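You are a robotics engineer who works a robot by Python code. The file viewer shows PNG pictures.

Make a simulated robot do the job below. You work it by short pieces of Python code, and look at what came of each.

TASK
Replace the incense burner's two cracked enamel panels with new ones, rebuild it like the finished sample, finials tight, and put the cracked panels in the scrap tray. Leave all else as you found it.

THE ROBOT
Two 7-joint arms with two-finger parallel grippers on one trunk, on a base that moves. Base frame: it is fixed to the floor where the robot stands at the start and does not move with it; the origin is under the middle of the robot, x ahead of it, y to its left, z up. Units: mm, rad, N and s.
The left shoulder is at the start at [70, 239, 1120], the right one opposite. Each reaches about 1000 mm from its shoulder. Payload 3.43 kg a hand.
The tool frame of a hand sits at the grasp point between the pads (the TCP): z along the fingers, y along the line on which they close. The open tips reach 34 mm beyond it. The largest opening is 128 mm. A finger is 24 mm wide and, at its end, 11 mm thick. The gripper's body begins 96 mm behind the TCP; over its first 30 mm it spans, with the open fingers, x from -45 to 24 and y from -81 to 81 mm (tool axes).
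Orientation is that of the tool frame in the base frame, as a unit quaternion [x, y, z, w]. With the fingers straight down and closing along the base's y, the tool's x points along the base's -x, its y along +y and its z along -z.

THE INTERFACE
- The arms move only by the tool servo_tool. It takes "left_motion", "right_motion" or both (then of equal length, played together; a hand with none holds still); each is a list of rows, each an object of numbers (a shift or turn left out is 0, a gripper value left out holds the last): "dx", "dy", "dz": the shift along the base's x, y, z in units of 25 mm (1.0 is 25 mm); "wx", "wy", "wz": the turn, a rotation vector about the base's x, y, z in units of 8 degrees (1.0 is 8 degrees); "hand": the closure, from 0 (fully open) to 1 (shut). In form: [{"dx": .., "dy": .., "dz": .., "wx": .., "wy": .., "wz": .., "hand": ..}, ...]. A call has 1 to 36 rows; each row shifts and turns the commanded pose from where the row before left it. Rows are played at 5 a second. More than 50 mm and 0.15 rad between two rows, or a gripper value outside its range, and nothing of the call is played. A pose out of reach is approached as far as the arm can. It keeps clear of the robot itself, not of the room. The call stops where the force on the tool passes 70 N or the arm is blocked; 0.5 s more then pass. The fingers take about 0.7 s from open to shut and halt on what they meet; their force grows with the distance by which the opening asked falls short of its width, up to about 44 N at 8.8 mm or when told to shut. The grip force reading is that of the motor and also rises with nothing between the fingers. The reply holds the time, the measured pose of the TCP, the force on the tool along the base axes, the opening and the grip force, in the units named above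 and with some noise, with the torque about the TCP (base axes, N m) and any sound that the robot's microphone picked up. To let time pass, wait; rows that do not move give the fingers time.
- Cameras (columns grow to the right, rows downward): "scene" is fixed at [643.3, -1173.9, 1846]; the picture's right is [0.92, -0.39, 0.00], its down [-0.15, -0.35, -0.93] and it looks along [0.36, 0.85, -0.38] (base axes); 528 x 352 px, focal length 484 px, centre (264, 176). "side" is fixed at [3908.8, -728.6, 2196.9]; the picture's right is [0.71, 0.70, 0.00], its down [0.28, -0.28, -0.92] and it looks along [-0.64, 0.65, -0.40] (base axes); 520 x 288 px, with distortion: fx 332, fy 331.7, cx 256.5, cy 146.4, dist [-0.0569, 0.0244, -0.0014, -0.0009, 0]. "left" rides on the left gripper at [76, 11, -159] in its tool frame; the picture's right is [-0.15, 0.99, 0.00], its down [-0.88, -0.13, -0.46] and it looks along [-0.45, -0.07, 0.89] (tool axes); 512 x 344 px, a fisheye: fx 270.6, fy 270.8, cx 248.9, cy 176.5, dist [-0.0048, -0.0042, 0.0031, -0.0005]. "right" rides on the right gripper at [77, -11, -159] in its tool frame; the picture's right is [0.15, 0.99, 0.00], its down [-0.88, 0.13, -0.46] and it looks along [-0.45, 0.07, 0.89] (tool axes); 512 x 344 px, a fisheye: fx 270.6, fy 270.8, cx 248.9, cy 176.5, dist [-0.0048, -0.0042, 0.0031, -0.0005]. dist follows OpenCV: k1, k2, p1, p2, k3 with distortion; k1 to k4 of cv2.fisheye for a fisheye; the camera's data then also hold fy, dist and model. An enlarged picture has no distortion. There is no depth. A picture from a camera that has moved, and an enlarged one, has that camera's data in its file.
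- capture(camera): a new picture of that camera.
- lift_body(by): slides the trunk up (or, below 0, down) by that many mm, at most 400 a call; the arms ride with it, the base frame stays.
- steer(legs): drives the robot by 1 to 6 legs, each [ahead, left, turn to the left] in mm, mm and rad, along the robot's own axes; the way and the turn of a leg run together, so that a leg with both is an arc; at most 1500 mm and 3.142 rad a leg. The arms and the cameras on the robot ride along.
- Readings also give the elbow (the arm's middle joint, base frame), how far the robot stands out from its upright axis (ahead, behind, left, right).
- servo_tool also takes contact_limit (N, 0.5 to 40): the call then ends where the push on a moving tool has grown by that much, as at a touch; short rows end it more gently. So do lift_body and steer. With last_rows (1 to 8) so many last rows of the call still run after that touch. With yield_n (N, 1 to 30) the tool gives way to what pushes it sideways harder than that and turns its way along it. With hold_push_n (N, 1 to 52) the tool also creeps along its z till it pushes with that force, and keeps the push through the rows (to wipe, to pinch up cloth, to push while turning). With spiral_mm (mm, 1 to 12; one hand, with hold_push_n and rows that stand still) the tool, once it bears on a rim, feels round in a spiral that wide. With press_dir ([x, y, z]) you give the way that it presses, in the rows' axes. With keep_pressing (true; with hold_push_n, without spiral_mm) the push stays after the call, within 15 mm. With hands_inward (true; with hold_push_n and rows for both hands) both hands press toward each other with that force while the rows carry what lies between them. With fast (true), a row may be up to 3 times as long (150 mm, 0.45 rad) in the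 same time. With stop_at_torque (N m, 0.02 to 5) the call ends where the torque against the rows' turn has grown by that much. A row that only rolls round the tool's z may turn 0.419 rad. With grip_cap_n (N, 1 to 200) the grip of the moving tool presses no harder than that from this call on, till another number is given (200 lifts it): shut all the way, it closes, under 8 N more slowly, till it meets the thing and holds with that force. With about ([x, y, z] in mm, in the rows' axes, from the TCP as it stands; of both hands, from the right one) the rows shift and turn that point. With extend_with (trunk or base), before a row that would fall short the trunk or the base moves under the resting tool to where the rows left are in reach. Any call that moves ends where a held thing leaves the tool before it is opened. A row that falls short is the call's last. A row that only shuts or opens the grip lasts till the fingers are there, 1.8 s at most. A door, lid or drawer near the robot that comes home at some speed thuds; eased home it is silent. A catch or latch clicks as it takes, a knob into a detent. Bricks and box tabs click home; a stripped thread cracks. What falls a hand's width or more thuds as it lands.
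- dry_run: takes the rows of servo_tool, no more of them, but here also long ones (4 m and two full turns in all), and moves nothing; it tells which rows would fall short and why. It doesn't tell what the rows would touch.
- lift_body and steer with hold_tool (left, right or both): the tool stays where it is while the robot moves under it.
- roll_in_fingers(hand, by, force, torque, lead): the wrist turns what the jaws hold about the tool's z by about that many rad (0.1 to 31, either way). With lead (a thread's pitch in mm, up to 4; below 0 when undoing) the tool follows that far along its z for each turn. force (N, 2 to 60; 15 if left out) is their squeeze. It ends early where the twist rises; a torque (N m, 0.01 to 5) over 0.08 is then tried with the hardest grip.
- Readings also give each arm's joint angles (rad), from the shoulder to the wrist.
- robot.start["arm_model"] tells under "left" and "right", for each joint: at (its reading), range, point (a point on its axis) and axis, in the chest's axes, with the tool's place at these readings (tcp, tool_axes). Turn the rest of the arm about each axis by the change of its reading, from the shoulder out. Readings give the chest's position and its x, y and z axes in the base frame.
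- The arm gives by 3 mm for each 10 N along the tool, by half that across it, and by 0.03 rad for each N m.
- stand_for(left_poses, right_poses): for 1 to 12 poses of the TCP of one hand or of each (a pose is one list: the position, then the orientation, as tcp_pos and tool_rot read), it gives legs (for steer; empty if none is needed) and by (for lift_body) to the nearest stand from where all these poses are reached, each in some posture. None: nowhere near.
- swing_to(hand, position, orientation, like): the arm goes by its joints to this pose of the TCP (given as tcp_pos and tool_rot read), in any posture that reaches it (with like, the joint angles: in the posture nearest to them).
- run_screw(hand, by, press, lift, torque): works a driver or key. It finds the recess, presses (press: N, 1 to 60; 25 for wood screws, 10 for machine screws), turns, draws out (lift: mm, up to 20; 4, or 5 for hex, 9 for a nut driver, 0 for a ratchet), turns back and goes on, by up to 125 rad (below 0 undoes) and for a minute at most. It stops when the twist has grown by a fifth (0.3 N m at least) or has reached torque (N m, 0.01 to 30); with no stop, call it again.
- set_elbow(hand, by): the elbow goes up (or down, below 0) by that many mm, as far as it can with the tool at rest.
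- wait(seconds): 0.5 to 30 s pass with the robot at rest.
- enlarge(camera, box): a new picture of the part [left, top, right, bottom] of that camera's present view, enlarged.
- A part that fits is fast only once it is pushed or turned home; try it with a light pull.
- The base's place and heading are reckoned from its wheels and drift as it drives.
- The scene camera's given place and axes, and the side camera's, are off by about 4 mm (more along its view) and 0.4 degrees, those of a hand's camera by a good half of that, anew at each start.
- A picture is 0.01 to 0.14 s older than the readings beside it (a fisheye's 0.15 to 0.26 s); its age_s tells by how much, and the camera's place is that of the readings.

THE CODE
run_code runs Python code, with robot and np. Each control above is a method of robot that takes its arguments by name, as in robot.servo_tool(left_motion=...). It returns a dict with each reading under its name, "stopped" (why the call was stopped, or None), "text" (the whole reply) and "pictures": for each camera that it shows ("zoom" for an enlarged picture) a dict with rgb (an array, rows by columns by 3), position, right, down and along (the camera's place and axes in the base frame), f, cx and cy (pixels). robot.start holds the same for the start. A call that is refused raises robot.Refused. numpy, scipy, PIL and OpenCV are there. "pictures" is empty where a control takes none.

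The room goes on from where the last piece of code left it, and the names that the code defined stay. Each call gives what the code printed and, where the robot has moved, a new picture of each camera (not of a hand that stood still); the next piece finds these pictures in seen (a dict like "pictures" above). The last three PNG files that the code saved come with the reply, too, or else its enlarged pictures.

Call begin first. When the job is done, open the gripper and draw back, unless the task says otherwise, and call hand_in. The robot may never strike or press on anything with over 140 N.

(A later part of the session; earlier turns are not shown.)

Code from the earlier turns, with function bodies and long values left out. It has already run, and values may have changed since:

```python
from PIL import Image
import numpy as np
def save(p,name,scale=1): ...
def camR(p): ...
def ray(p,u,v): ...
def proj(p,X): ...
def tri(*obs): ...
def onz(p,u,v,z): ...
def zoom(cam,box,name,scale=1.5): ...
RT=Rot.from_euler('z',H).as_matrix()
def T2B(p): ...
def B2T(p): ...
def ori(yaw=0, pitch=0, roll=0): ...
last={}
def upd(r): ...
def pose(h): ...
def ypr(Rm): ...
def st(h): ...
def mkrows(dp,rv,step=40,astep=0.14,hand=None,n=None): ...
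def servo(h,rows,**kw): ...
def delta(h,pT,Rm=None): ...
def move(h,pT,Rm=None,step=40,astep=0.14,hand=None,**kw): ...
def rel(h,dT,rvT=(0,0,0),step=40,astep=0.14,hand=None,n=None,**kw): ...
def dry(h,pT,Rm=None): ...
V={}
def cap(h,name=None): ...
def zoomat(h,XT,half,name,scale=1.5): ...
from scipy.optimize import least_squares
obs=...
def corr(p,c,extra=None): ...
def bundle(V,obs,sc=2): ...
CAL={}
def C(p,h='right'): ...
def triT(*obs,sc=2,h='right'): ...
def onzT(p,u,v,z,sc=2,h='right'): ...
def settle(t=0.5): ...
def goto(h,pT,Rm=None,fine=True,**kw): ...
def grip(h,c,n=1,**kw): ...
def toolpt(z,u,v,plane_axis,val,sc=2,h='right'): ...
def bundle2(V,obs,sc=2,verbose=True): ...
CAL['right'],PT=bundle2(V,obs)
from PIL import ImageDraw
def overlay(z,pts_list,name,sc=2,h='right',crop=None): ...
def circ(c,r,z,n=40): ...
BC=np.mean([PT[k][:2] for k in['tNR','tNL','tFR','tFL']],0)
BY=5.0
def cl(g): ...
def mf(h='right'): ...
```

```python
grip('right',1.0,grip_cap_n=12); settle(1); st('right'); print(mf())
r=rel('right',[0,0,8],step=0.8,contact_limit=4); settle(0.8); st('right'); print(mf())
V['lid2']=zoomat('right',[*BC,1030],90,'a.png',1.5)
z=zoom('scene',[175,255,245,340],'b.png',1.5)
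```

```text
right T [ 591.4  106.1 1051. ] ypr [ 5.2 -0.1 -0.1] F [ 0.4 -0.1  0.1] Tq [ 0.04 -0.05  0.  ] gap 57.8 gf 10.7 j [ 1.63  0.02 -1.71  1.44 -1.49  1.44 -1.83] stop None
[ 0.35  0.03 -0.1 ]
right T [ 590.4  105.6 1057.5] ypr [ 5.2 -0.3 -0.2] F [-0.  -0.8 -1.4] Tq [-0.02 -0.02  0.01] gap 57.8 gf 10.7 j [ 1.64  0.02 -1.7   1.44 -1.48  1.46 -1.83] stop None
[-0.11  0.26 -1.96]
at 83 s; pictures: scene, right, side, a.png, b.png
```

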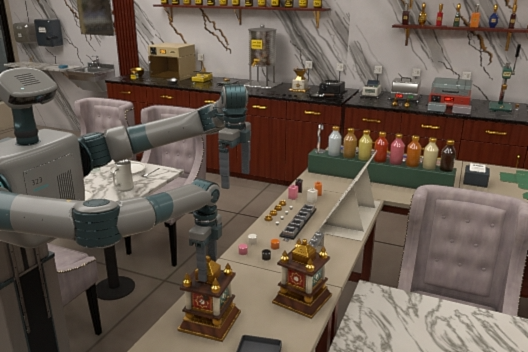

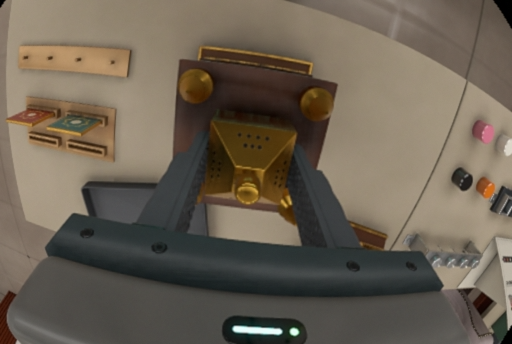

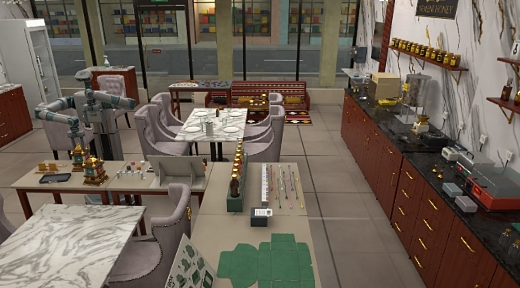

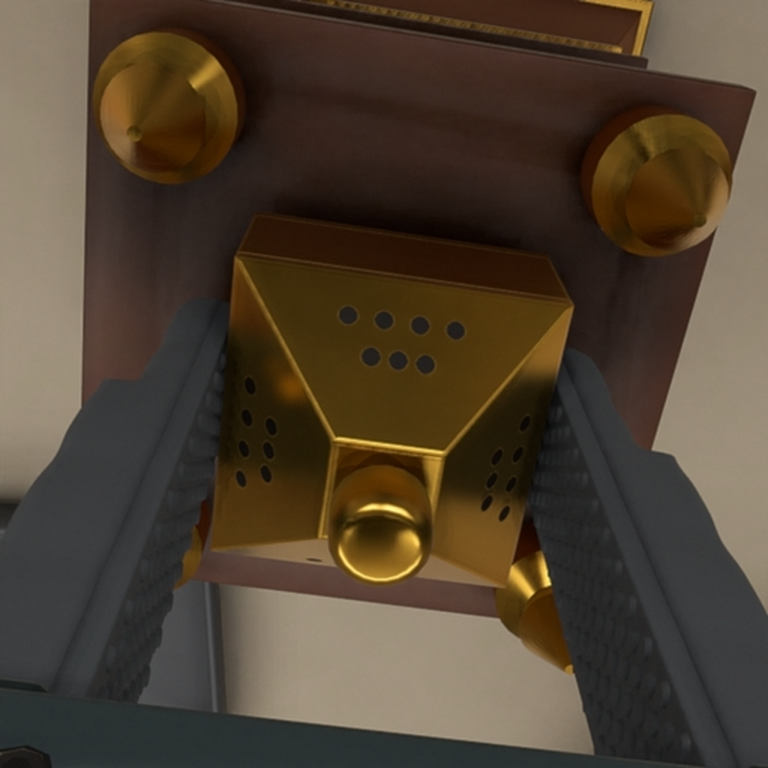

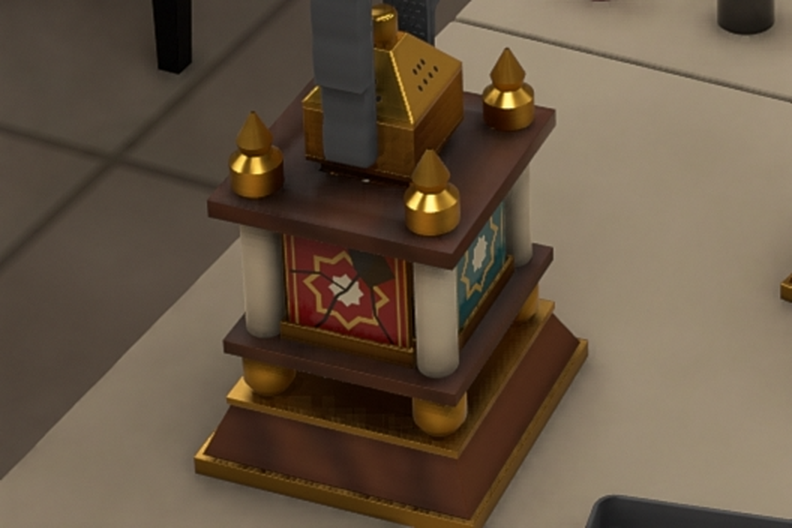

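```python
grip('right',1.0,grip_cap_n=20)
r=rel('right',[0,0,30],step=2,contact_limit=5); settle(0.8); st('right'); print(mf())
r=rel('right',[0,0,50],step=10); settle(0.8); st('right'); print(mf())
z=zoom('scene',[170,235,250,325],'a.png',2)
z=zoom('side',[58,128,112,176],'b.png',2)
for p in [[520,260,900],[600,320,900],[780,130,900],[790,-260,900],[760,160,900]]: print(p,dry('right',p,ori(5)))
pl=cap('left'); save(pl,'c.png',2)
```

```text
right T [ 593.   105.8 1088.7] ypr [ 4.7 -0.5 -0.3] F [ 0.4  1.4 -2. ] Tq [-0.01 -0.04  0.  ] gap 57.7 gf 16.6 j [ 1.68  0.02 -1.67  1.43 -1.45  1.49 -1.83] stop None
[-0.14  0.04 -1.83]
right T [ 592.6  105.1 1138.6] ypr [ 4.7 -0.5 -0.3] F [ 0.6 -0.  -2. ] Tq [ 0.01 -0.04  0.01] gap 57.7 gf 17.1 j [ 1.74  0.02 -1.62  1.42 -1.39  1.55 -1.84] stop None
[-0.18 -0.01 -1.82]
[520, 260, 900] every row is in reach
[600, 320, 900] right hand would fall short: row 4, 5, 6, 7, 8, 9 (row 4: the arm would meet the other arm; short by 35.0 mm and 0.0 rad; no clear posture reaches the last pose from here; it does with the base 71.0 mm ahead and 71.0 to the left; it does with the tool turned by [0.035, -0.524, 0.0] rad about the base axes; with extend_with the robot looks for a place from which the rows are in reach)
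[780, 130, 900] right hand would fall short: row 7, 8 (row 7: joint 2 at its end (1 is at the shoulder); short by 29.0 mm and 0.0 rad; no clear posture reaches the last pose from here; it does with the base 100.0 mm ahead and 0.0 to the left and the trunk moved by -150.0; with extend_with the robot looks for a place from which the rows are in reach)
[790, -260, 900] every row is in reach
[760, 160, 900] right hand would fall short: row 7, 8 (row 7: joint 2 at its end (1 is at the shoulder); short by 26.0 mm and 0.0 rad; no clear posture reaches the last pose from here; it does with the base 100.0 mm ahead and 0.0 to the left and the trunk moved by -150.0; it does with the tool turned by [0.035, -0.524, 0.0] rad about the base axes; with extend_with the robot looks for a place from which the rows are in reach)
at 91 s; pictures: scene, right, side, a.png, b.png, c.png
```

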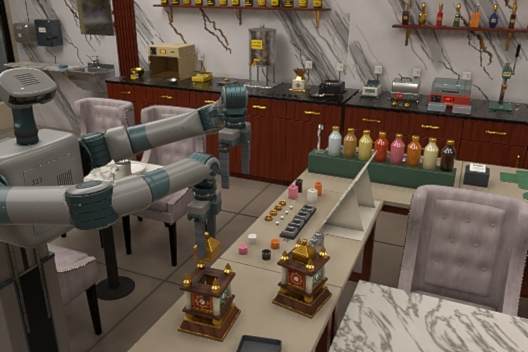

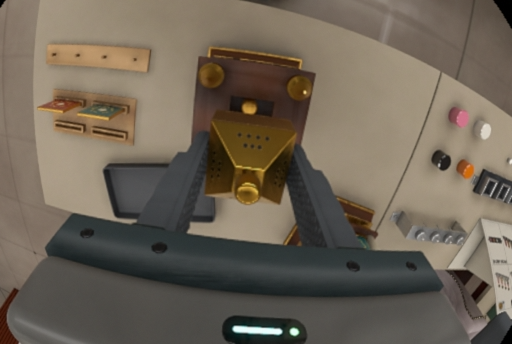

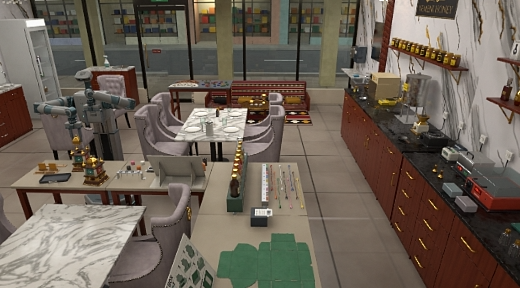

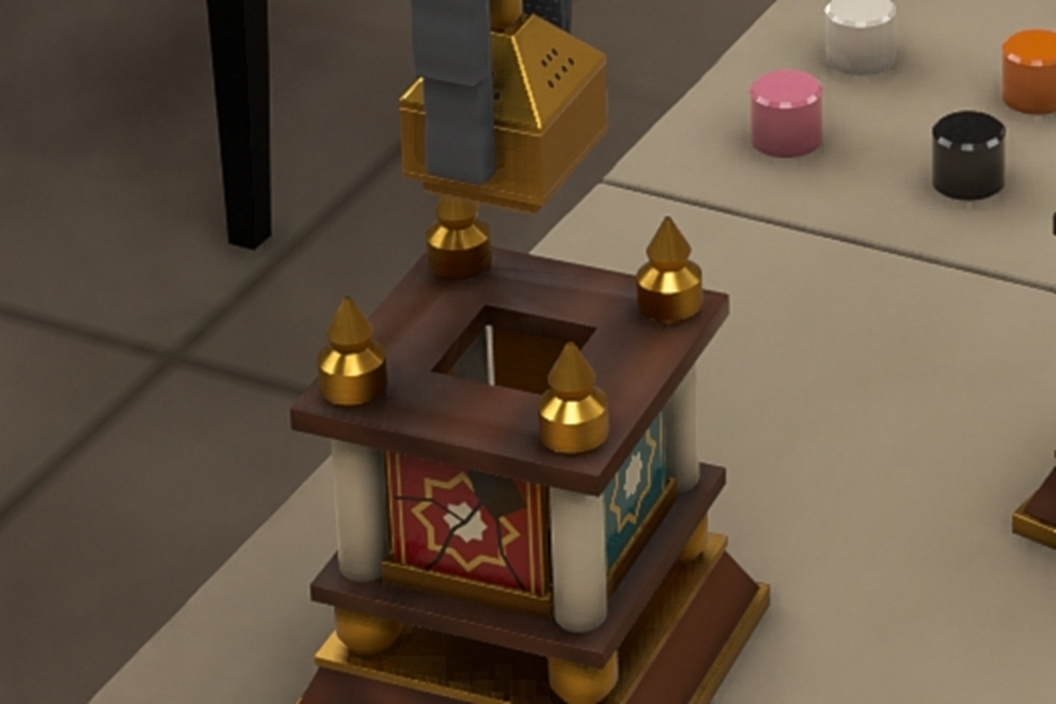

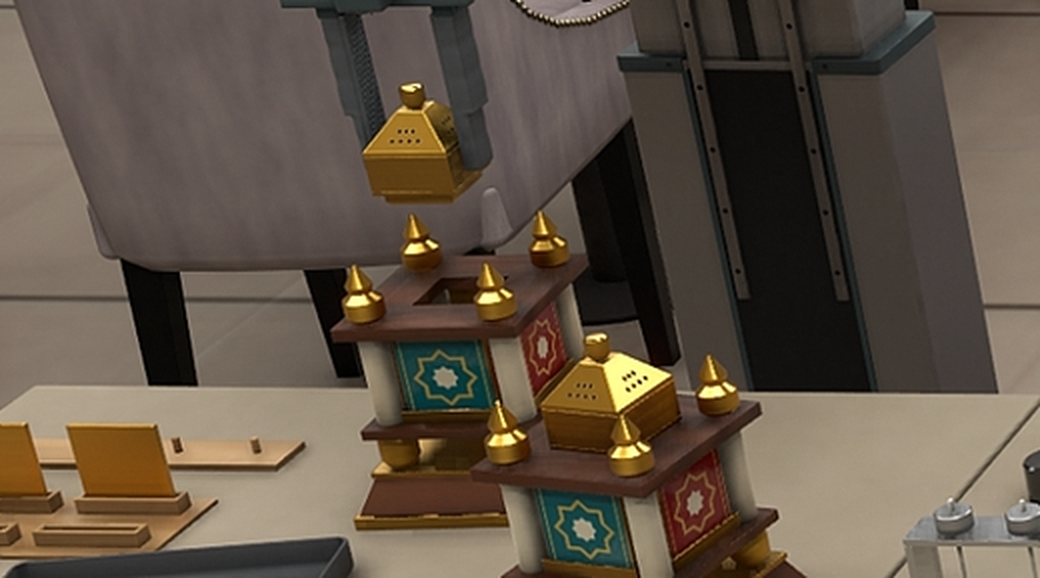

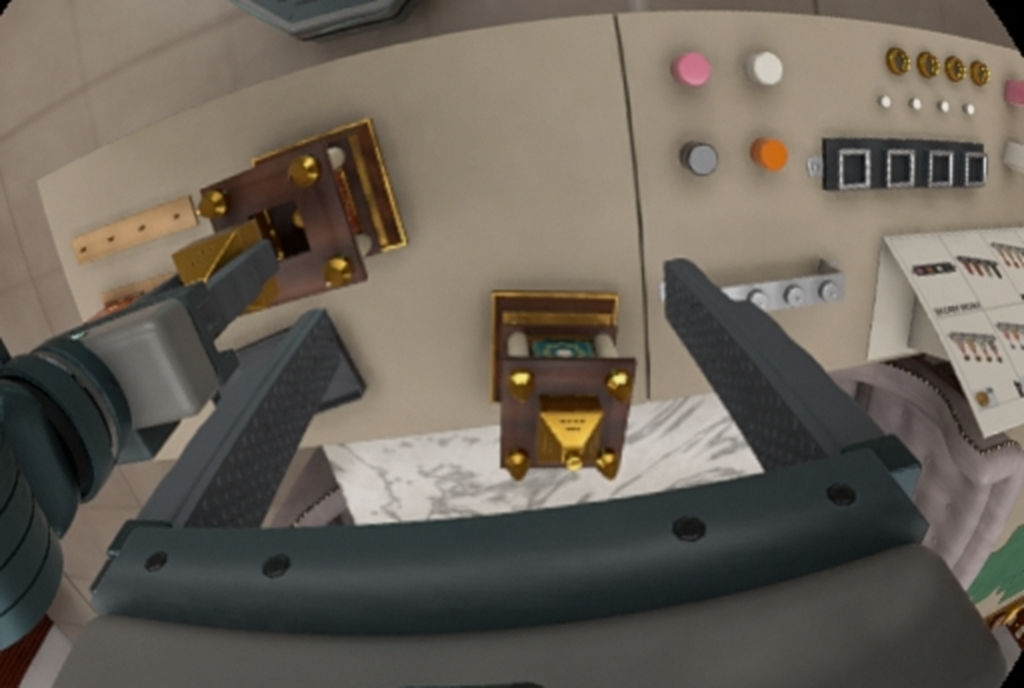

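```python
LID_HOME=dict(p=np.array([591.5,106.0,1051.0]),yaw=5.1)
print(dry('right',[795,-265,1000],ori(5)))
goto('right',[620,-100,1140],ori(5),fine=False)
goto('right',[795,-265,1100],ori(5),fine=False)
goto('right',[795,-265,960],ori(5)); st('right')
p=cap('right')
overlay(p,[[[795+a,-265+l,849.5] for a in np.linspace(-35,35,8) for l in(-60,-30,30,60)]],'a.png')
```

```text
every row is in reach
right T [ 795.1 -264.9  959.8] ypr [5.1 0.2 0.2] F [-0.1 -0.1 -2. ] Tq [0.01 0.01 0.01] gap 57.7 gf 17.5 j [ 1.45  0.39 -1.65  0.83 -1.57  1.39 -2.8 ] stop None
at 98 s; pictures: scene, right, side, a.png
```

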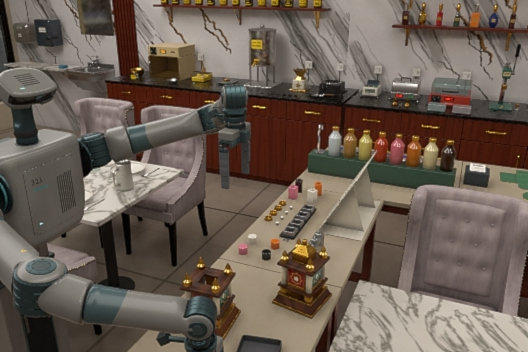

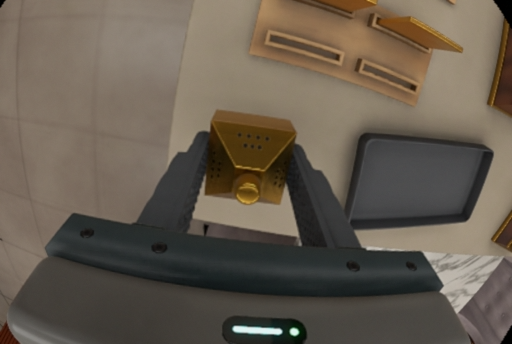

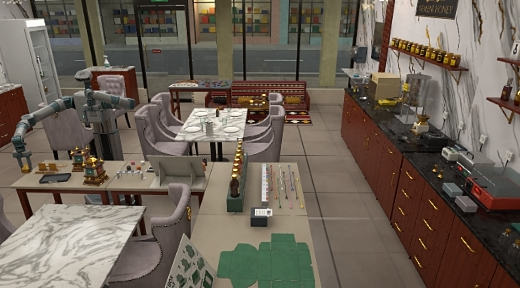

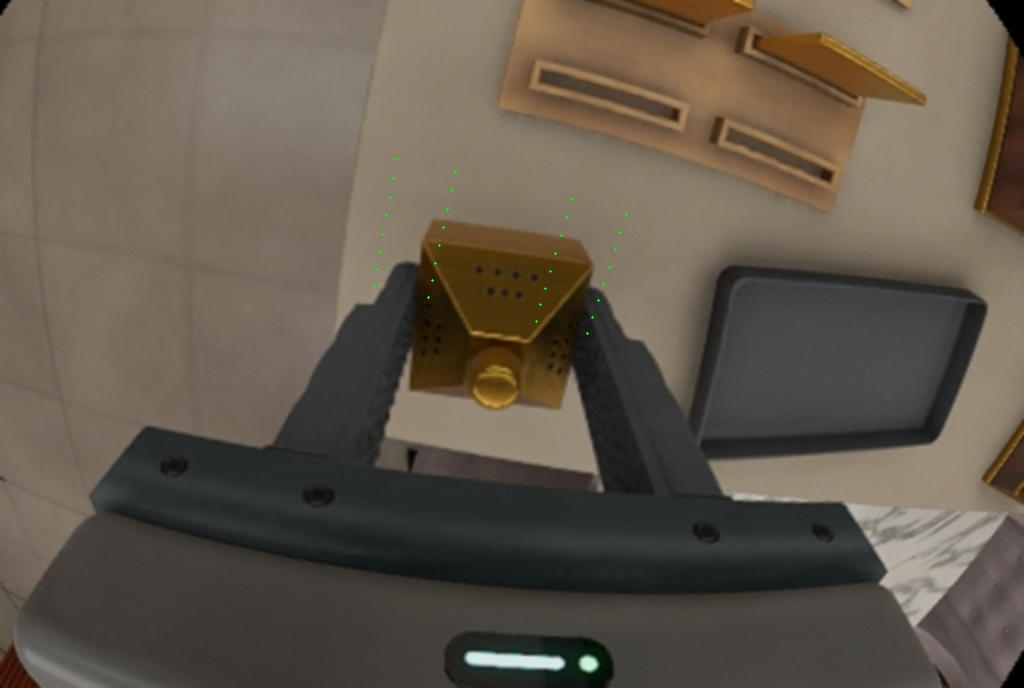

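```python
for uv in [(724,268),(985,292),(940,443),(690,460)]: print('tray',onzT(p,*uv,868))
goto('right',[790,-250,918],ori(5),step=15); st('right')
r=rel('right',[0,0,-24],step=1.2,contact_limit=3.5); settle(); st('right'); print(mf())
LID_PARK=B2T(pose('right')[0]); LID_PARK_R=pose('right')[1]
if r['stopped']:
    grip('right',cl(80)); settle(); rel('right',[0,0,100],step=15); settle(); st('right')
```

```text
tray [ 769.  -150.4  868. ]
tray [719.8  65.  868. ]
tray [841.3 107.2 868. ]
tray [ 889.9 -118.6  868. ]
right T [ 790.1 -251.2  919.3] ypr [5.1 0.1 0.1] F [-0.3 -0.2 -2.3] Tq [-0.    0.03 -0.03] gap 57.7 gf 17.1 j [ 1.4   0.36 -1.66  0.81 -1.58  1.34 -2.78] stop None
STOPPED: stopped in row 15 (right hand): the force on the tool changed by as much as was asked; the commanded pose now lies on the row's line, as far along as the tool got
right T [ 791.4 -251.4  904.5] ypr [5.1 0.1 0.1] F [-0.7 -0.3 -1.4] Tq [-0.    0.01 -0.01] gap 57.7 gf 17.1 j [ 1.38  0.35 -1.66  0.78 -1.58  1.33 -2.8 ] stop None
[ 0.28  0.2  -1.28]
right T [ 791.  -250.8 1006. ] ypr [ 4.7 -0.1  0.2] F [-0.7  0.1  0.2] Tq [-0.01 -0.01  0.  ] gap 79.5 gf 0.2 j [ 1.51  0.41 -1.64  0.9  -1.56  1.46 -2.73] stop None
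at 109 s; pictures: scene, right, side
```

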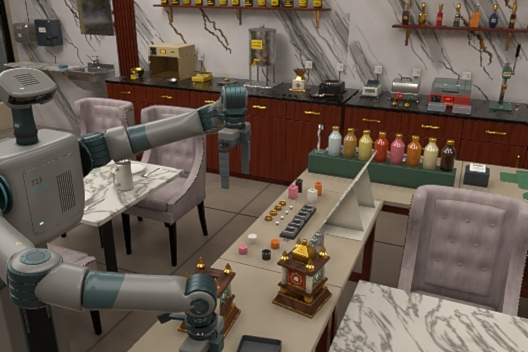

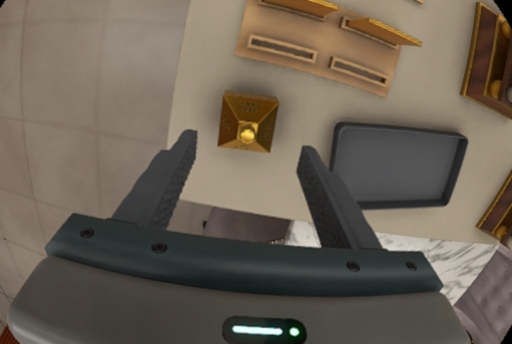

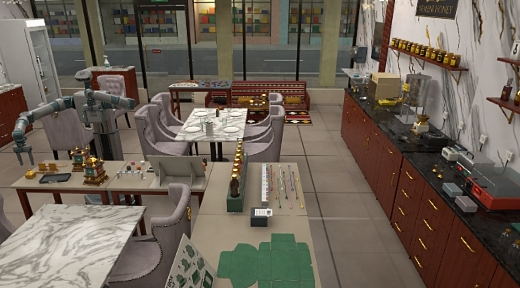

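```python
def fine(h,pT,Rm=None,tol=0.5,atol=0.004,n=5,verbose=False):
    for i in range(n):
        dp,rv=delta(h,pT,Rm)
        if verbose: print('  err',(dp@RT).round(1),np.degrees(rv@RT).round(2))
        if np.linalg.norm(dp)<tol and np.linalg.norm(rv)<atol: break
        if np.linalg.norm(dp)>10: print('big miss',dp); break
        r=servo(h,mkrows(dp,rv)); settle()
        if r['stopped']: break
goto('right',[700,-150,1130],ori(0),fine=False,hand=cl(44))
FN={k:PT['t'+k][:2].copy() for k in['NR','NL','FR','FL']}
goto('right',[*FN['NR'],1130],ori(0),fine=False)
goto('right',[*FN['NR'],1095],ori(0),fine=False); fine('right',[*FN['NR'],1095],ori(0),verbose=True); st('right')
z=zoomat('right',[*FN['NR']+[20,30],1020],90,'a.png',2); V['n1']=z
overlay(z,[[PT[k] for k in PT if k[0] in 'trb']]+[circ(FN[k],13,1023) for k in FN],'a.png')
```

```text
err [ 0.8 -2.1 -1. ] [ 0.05 -0.1   0.02]
  err [0.6 0.7 0.6] [ 0.05 -0.1   0.02]
  err [-0.6 -1.4  0.3] [-0.18  0.42 -0.09]
  err [ 0.1  1.8 -0.3] [ 0.3  -0.12  0.02]
  err [-1.4 -0.5  1.1] [-0.41  0.07  0.02]
right T [ 548.5   57.  1094.2] ypr [-0.   0.2 -0.2] F [-0.6 -0.8  0.2] Tq [ 0.03 -0.01 -0.02] gap 43.6 gf 0.0 j [ 1.64  0.16 -1.59  1.7  -1.51  1.56 -1.61] stop None
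at 120 s; pictures: scene, right, side, a.png
```

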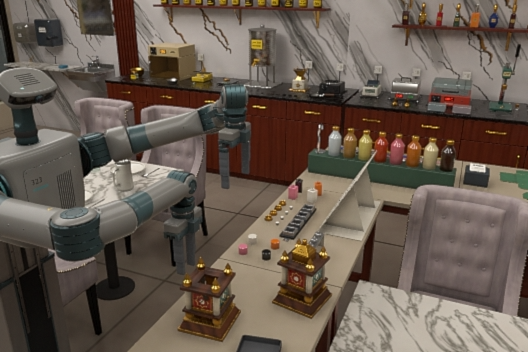

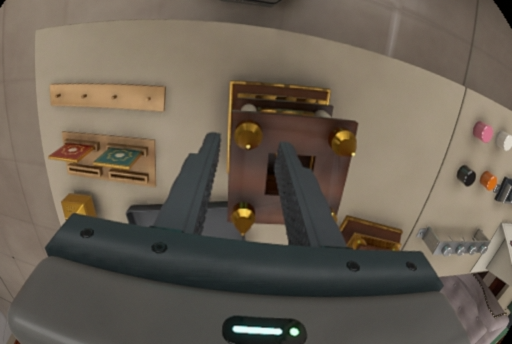

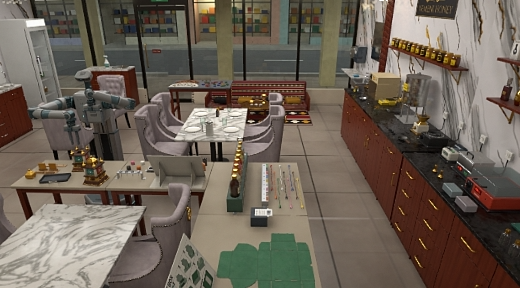

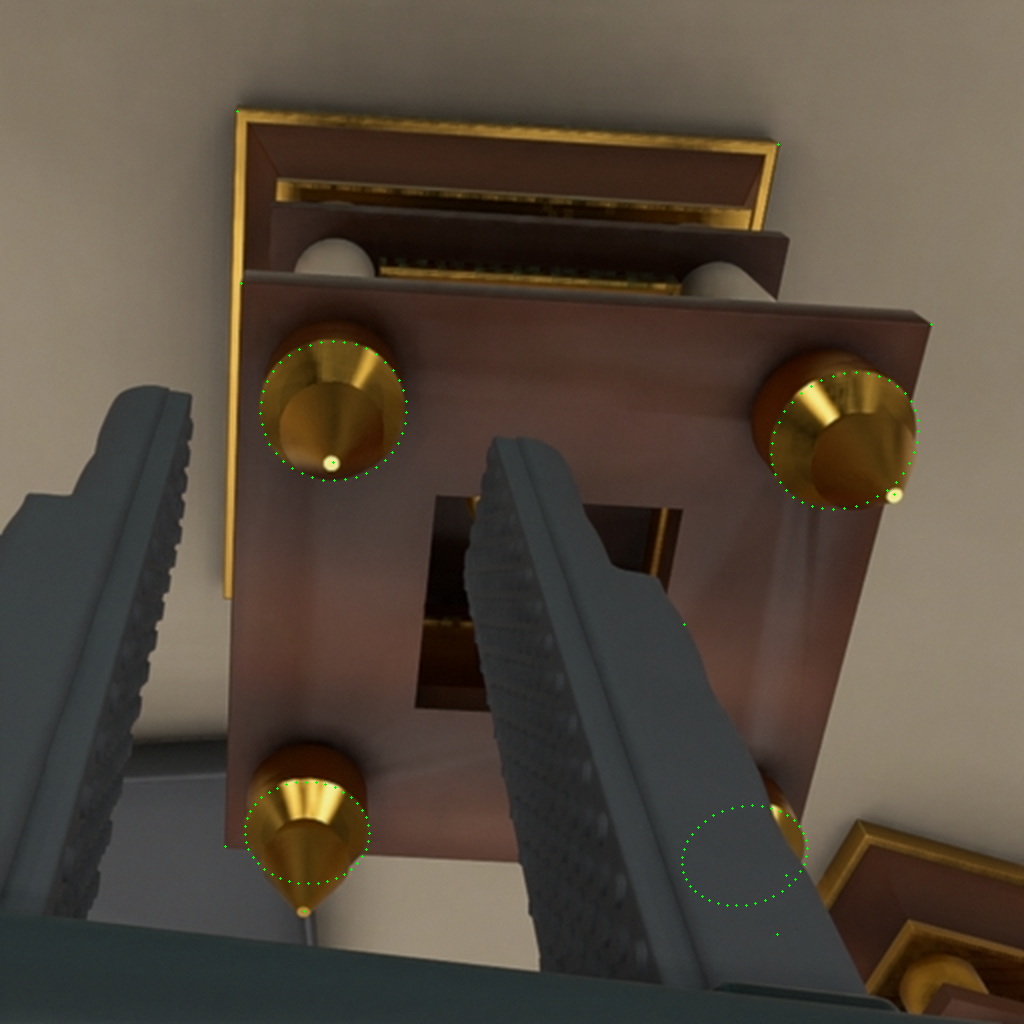

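```python
def pT(h='right'): return B2T(pose(h)[0])
for d in [(0,0,0)]*2+[(0.5,0,0)]*5+[(-0.5,0,0)]*5+[(0,-0.5,0)]*4+[(0,0.5,0)]*4:
    rel('right',d); a=pT(); settle(); print(d,a.round(1),pT().round(1),ypr(pose('right')[1]).round(2),last['chest position'])
```

```text
(0, 0, 0) [ 548.5   57.2 1094.3] [ 548.5   57.2 1094.2] [-0.02  0.2  -0.16] [513.8, 397.1, 1306.3]
(0, 0, 0) [ 548.5   57.2 1094.2] [ 548.5   57.2 1094.2] [-0.02  0.2  -0.16] [513.8, 397.1, 1306.3]
(0.5, 0, 0) [ 549.1   57.1 1094.3] [ 549.7   56.4 1095.2] [-0.02  0.2  -0.16] [513.8, 397.1, 1306.3]
(0.5, 0, 0) [ 549.8   56.4 1095.2] [ 549.9   56.5 1095.3] [-0.02  0.2  -0.16] [513.8, 397.1, 1306.3]
(0.5, 0, 0) [ 550.5   56.4 1095.3] [ 551.6   56.8 1096.2] [-0.02  0.2  -0.16] [513.8, 397.1, 1306.3]
(0.5, 0, 0) [ 551.6   56.7 1096.2] [ 551.6   56.7 1096.2] [-0.02  0.2  -0.16] [513.8, 397.1, 1306.3]
(0.5, 0, 0) [ 551.3   55.8 1094.2] [ 551.5   55.7 1094. ] [-0.02  0.2  -0.16] [513.8, 397.1, 1306.3]
(-0.5, 0, 0) [ 551.4   55.7 1094. ] [ 550.9   55.9 1094. ] [-0.02  0.2  -0.16] [513.8, 397.1, 1306.3]
(-0.5, 0, 0) [ 550.8   56.  1094. ] [ 549.8   55.7 1095. ] [-0.02  0.2  -0.16] [513.8, 397.1, 1306.3]
(-0.5, 0, 0) [ 550.3   56.9 1094.6] [ 550.1   57.  1094.4] [-0.02  0.2  -0.16] [513.8, 397.1, 1306.3]
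(-0.5, 0, 0) [ 550.1   57.1 1094.4] [ 550.1   57.1 1094.4] [-0.02  0.2  -0.16] [513.8, 397.1, 1306.3]
(-0.5, 0, 0) [ 550.1   57.1 1094.4] [ 548.6   55.8 1094.4] [-0.02  0.2  -0.16] [513.8, 397.1, 1306.3]
(0, -0.5, 0) [ 548.6   55.2 1094.5] [ 548.6   55.2 1094.5] [-0.02  0.2  -0.16] [513.8, 397.1, 1306.3]
(0, -0.5, 0) [ 549.3   54.3 1094.9] [ 549.3   54.3 1094.9] [-0.02  0.2  -0.16] [513.8, 397.1, 1306.3]
(0, -0.5, 0) [ 549.3   54.2 1094.9] [ 549.2   54.2 1094.9] [-0.02  0.2  -0.16] [513.8, 397.1, 1306.3]
(0, -0.5, 0) [ 549.1   53.7 1094.9] [ 547.5   54.5 1093.9] [-0.02  0.2  -0.16] [513.8, 397.1, 1306.3]
(0, 0.5, 0) [ 547.6   54.4 1093.9] [ 547.6   54.4 1093.9] [-0.02  0.2  -0.16] [513.8, 397.1, 1306.3]
(0, 0.5, 0) [ 547.4   54.4 1093.9] [ 547.4   55.7 1094. ] [-0.02  0.2  -0.16] [513.8, 397.1, 1306.3]
(0, 0.5, 0) [ 548.8   56.1 1095.1] [ 548.8   56.1 1095.1] [-0.02  0.2  -0.16] [513.8, 397.1, 1306.3]
(0, 0.5, 0) [ 549.    56.2 1095.1] [ 549.1   57.4 1093.6] [-0.02  0.2  -0.16] [513.8, 397.1, 1306.3]
at 138 s; pictures: scene, side
```

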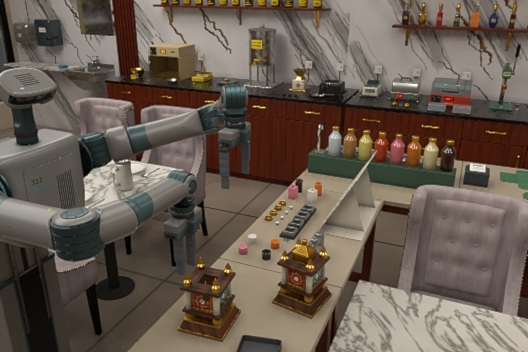

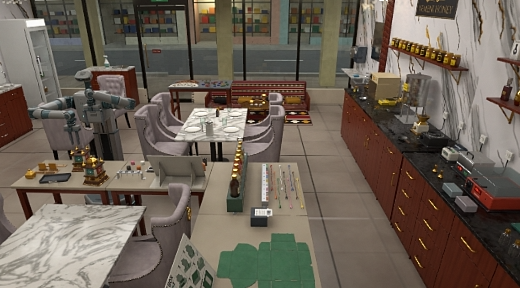

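```python
def fine(h,p,Rm=None,tol=0.6,ztol=1.0,atol=0.006,n=10,verbose=False,gain=0.45):
    for i in range(n):
        dp,rv=delta(h,p,Rm)
        if verbose: print('  err',(dp@RT).round(1),np.degrees(rv@RT).round(2))
        if np.linalg.norm(dp[:2])<tol and abs(dp[2])<ztol and np.linalg.norm(rv)<atol: return True
        if np.linalg.norm(dp)>10: print('big miss',dp); return False
        g=gain if np.linalg.norm(dp)<2.5 else 0.8
        r=servo(h,mkrows(dp*g,rv*0.6)); settle()
        if r['stopped']: return False
    return False
def go(h,p,Rm=None,tol=0.6,ztol=1.0,**kw):
    r=move(h,p,Rm,**kw); 
    if r['stopped']: settle(); return False
    settle(); fine(h,p,Rm,tol=tol,ztol=ztol); return True
go('right',[*FN['NR'],1043],ori(0),step=4,contact_limit=6); st('right')
grip('right',1.0,grip_cap_n=40); settle(1); st('right'); print(mf())
z=zoomat('right',[*FN['NR']+[10,20],1020],90,'a.png',1.5)
for i in range(4):
    r=rel('right',[0,0,0],[0,0,4],astep=0.025,stop_at_torque=0.6); settle(); st('right')
    if r['stopped']: break
z=zoomat('right',[*FN['NR']+[10,20],1020],90,'b.png',2)
overlay(z,[[PT[k] for k in PT if k[0] in 'trb']]+[circ(FN[k],13,1023) for k in FN],'b.png')
```

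```text
right T [ 549.9   56.3 1042.3] ypr [ 0.1 -0.   0.1] F [0.1 0.1 0.5] Tq [-0.01  0.01  0.01] gap 43.6 gf 0.2 j [ 1.57  0.16 -1.63  1.69 -1.58  1.51 -1.62] stop None
right T [ 550.1   56.1 1043.9] ypr [-0.  -0.2 -0.1] F [-0.4 -4.3 -0.9] Tq [ 0.09 -0.02 -0.01] gap 24.9 gf 44.2 j [ 1.57  0.16 -1.63  1.68 -1.58  1.51 -1.62] stop None
[-0.57 -4.1   0.26]
right T [ 550.    56.2 1043.9] ypr [ 3.6 -0.1 -0. ] F [-2.1 -3.1 -0.1] Tq [ 0.09 -0.02 -0.1 ] gap 24.9 gf 43.8 j [ 1.57  0.16 -1.63  1.68 -1.58  1.51 -1.68] stop None
right T [ 550.    56.2 1043.9] ypr [ 7.6 -0.3 -0.1] F [-0.3 -3.8  0. ] Tq [ 0.07 -0.04 -0.1 ] gap 24.9 gf 44.0 j [ 1.57  0.16 -1.63  1.68 -1.58  1.51 -1.75] stop None
right T [ 550.    56.2 1043.9] ypr [12.1 -0.4 -0.2] F [-0.7 -2.6  0.6] Tq [ 0.04  0.01 -0.07] gap 24.9 gf 44.8 j [ 1.57  0.16 -1.63  1.68 -1.58  1.51 -1.83] stop None
right T [ 550.1   56.3 1043.9] ypr [15.7 -0.3 -0.2] F [-0.8 -2.8  0.5] Tq [ 0.02 -0.05 -0.06] gap 24.9 gf 44.0 j [ 1.57  0.16 -1.63  1.68 -1.58  1.51 -1.89] stop None
at 151 s; pictures: scene, right, side, a.png, b.png
```

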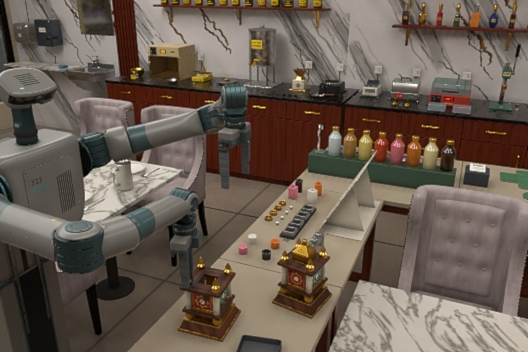

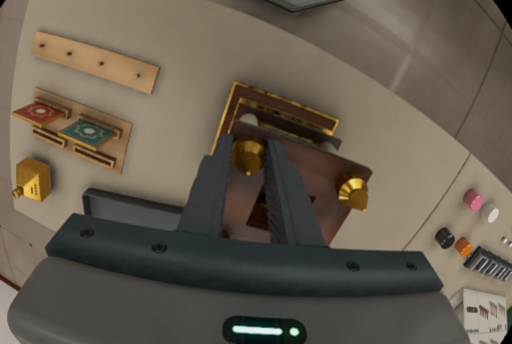

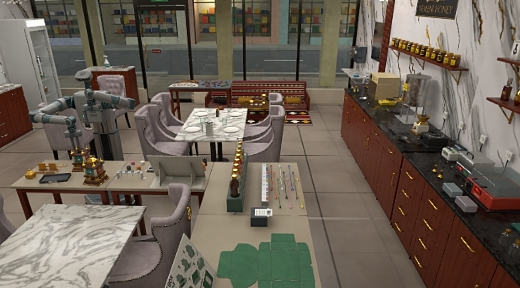

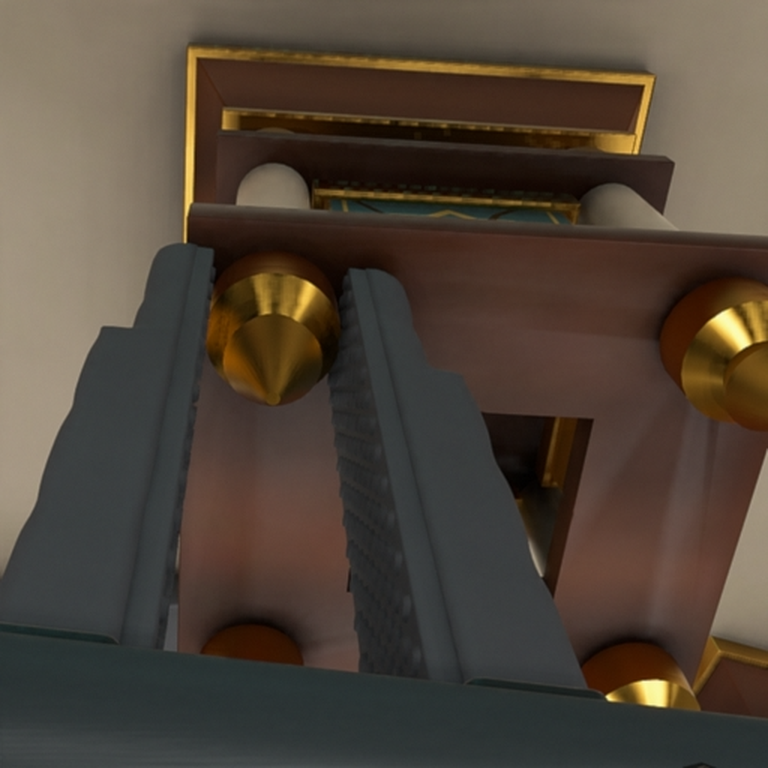

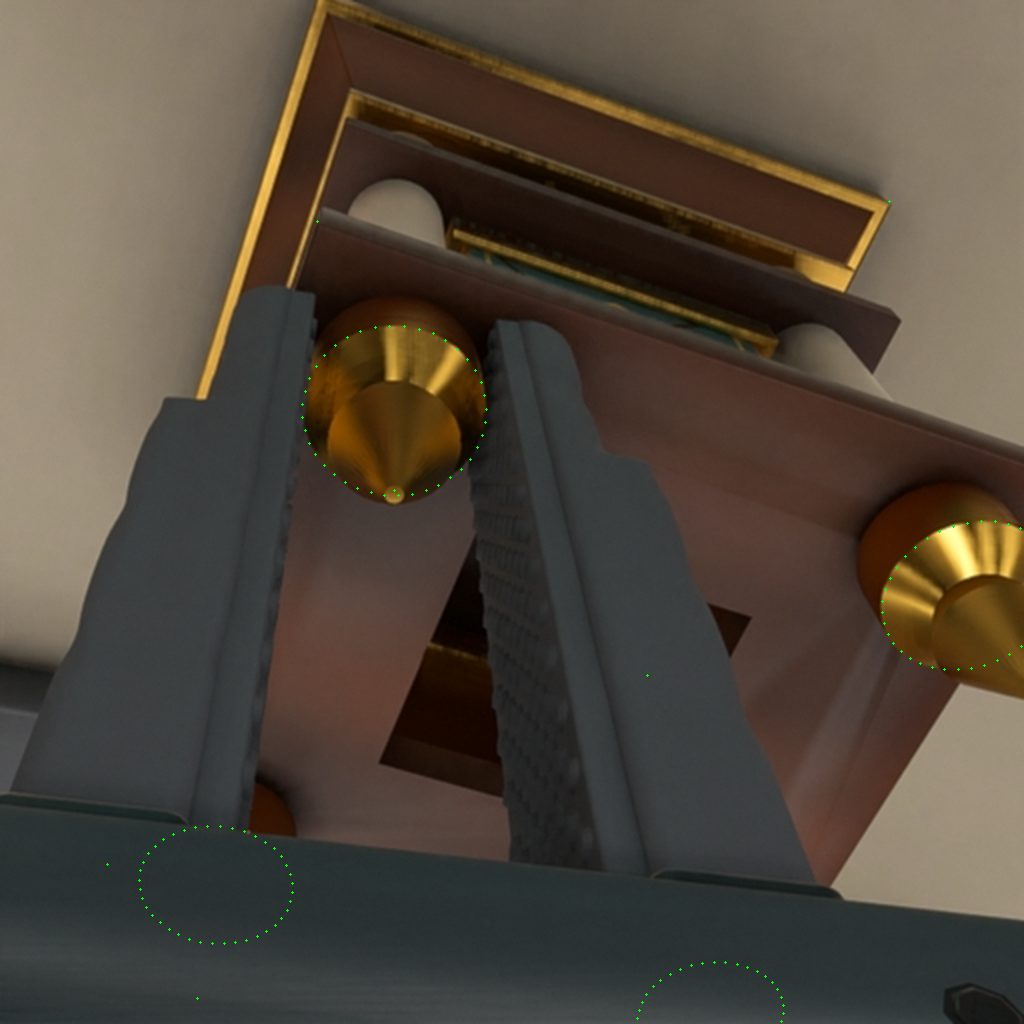

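```python
print(dry('left',[520,430,1250],ori(0)))
move('left',[520,430,1250],ori(0)); settle(); st('left')
r=upd(robot.roll_in_fingers(hand='right',by=-6.28,force=20,lead=-1.2)); print(r['text'])
settle(); st('right')
z=zoomat('right',[*FN['NR']+[10,20],1020],90,'b.png',2)
overlay(z,[[PT[k] for k in PT if k[0] in 'trb']]+[circ(FN[k],13,1023) for k in FN],'b.png')
z=zoom('scene',[175,255,245,310],'a.png',2)
```

```text
every row is in reach
left T [ 518.5  430.4 1250. ] ypr [-0.  -0.2 -0.1] F [ 0.1  0.4 -0.4] Tq [-0.01 -0.01  0.  ] gap 128.3 gf 0.2 j [ 1.98  1.16 -1.57  1.85 -1.31  1.88 -2.42] stop None
t: 182.7
left_tcp_pos: [1178.2, 312.3, 1249.8]
left_tool_rot: [0.401, 0.916, -0.001, -0.002]
left_contact_force: [-0.9, 0.7, -0.3]
left_mean force: [0.14, -0.35, -0.27]
left_wrist_torque: [-0.01, 0.01, 0.01]
left_finger_gap: 128.3
left_gripper_force: 0.0
left_joint angles: [1.977, 1.162, -1.574, 1.85, -1.307, 1.878, -2.414]
left_elbow: [1133.1, 633.4, 1378.0]
right_tcp_pos: [924.6, 34.4, 1044.2]
right_tool_rot: [0.273, 0.962, -0.004, -0.002]
right_contact_force: [0.1, 0.2, 1.0]
right_mean force: [0.33, 0.1, -0.05]
right_wrist_torque: [0.0, 0.0, 0.0]
right_finger_gap: 39.2
right_gripper_force: 0.1
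right_joint angles: [1.545, 0.161, -1.585, 1.688, -1.602, 1.562, -1.888]
right_elbow: [643.4, -153.5, 1288.2]
trunk travel left (down, up): [-780.0, 160.0]
robot x, y, heading: [509.9, 401.4, -0.825]
stands out: [598.0, 299.0, 696.0, 330.0]
chest position: [513.1, 397.1, 1298.8]
chest axes: [[0.6767, -0.7362, -0.004], [0.7362, 0.6768, -0.0018], [0.0041, -0.0017, 1.0]]
fingers rolled: -6.283
strokes: 3
right T [ 550.7   55.9 1044.3] ypr [15.6 -0.1 -0.5] F [-0.3 -0.  -0.8] Tq [0.01 0.   0.01] gap 39.2 gf 0.1 j [ 1.54  0.16 -1.58  1.69 -1.6   1.56 -1.89] stop None
at 183 s; pictures: scene, right, left, side, b.png, a.png
```

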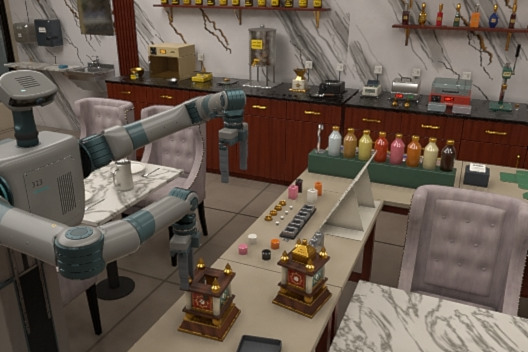

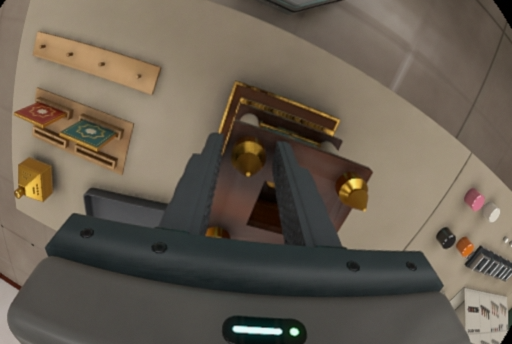

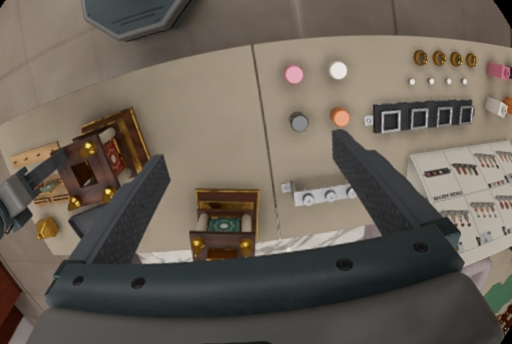

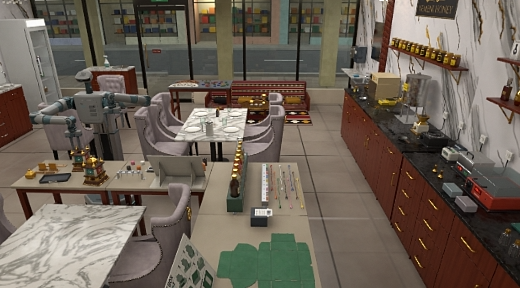

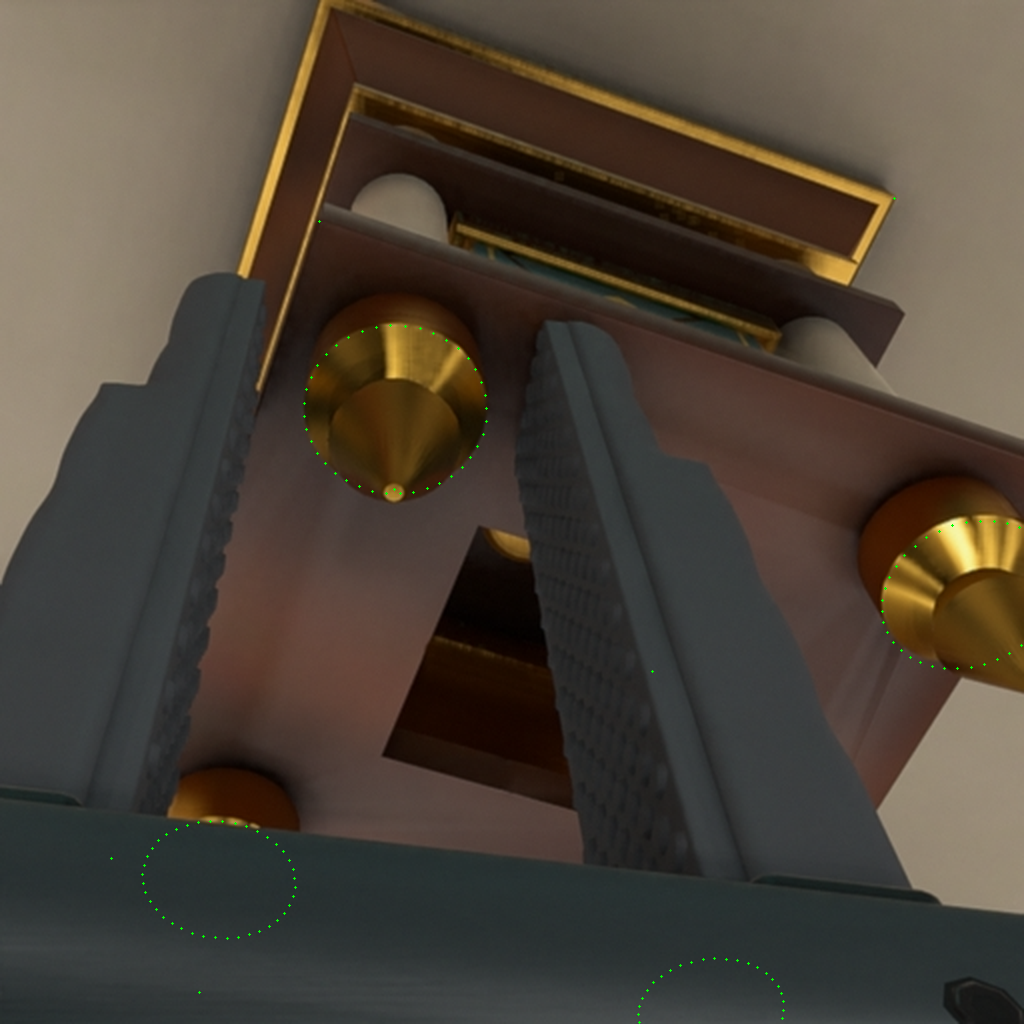

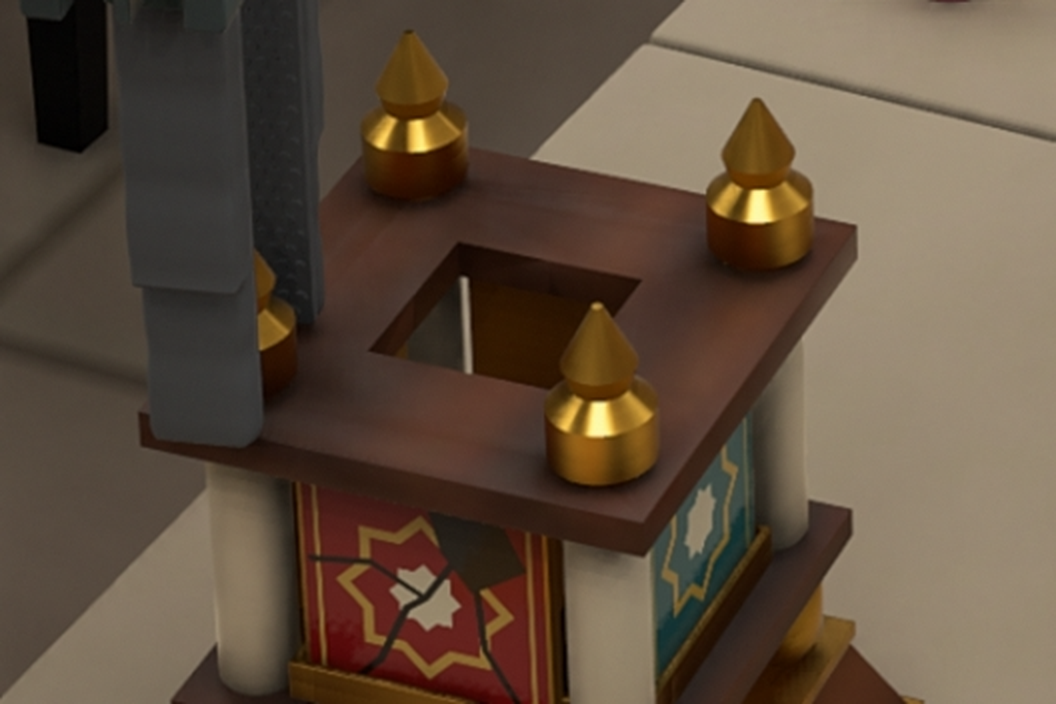

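```python
def short(r):
    return ' | '.join(l for l in r['text'].split('\n') if not l.startswith(('left_','right_','trunk','robot x','stands','chest')))
r=upd(robot.roll_in_fingers(hand='right',by=-18.85,force=20,lead=-1.25)); print(short(r))
settle(); st('right'); print(mf())
z=zoomat('right',[*FN['NR']+[10,20],1020],90,'b.png',2)
overlay(z,[[PT[k] for k in PT if k[0] in 'trb']]+[circ(FN[k],13,1023) for k in FN],'b.png')
z=zoom('side',[68,140,96,168],'a.png',2)
```

```text
t: 251.6 | fingers rolled: -16.406 | strokes: 6
right T [ 549.8   56.8 1046.3] ypr [55.8  0.3 -0.1] F [-0.2 -0.9 -0.2] Tq [ 0.01 -0.01 -0.03] gap 40.5 gf 0.0 j [ 1.53  0.17 -1.56  1.7  -1.62  1.58 -2.58] stop None
[-0.05 -0.38 -0.06]
at 252 s; pictures: scene, right, side, b.png, a.png
```

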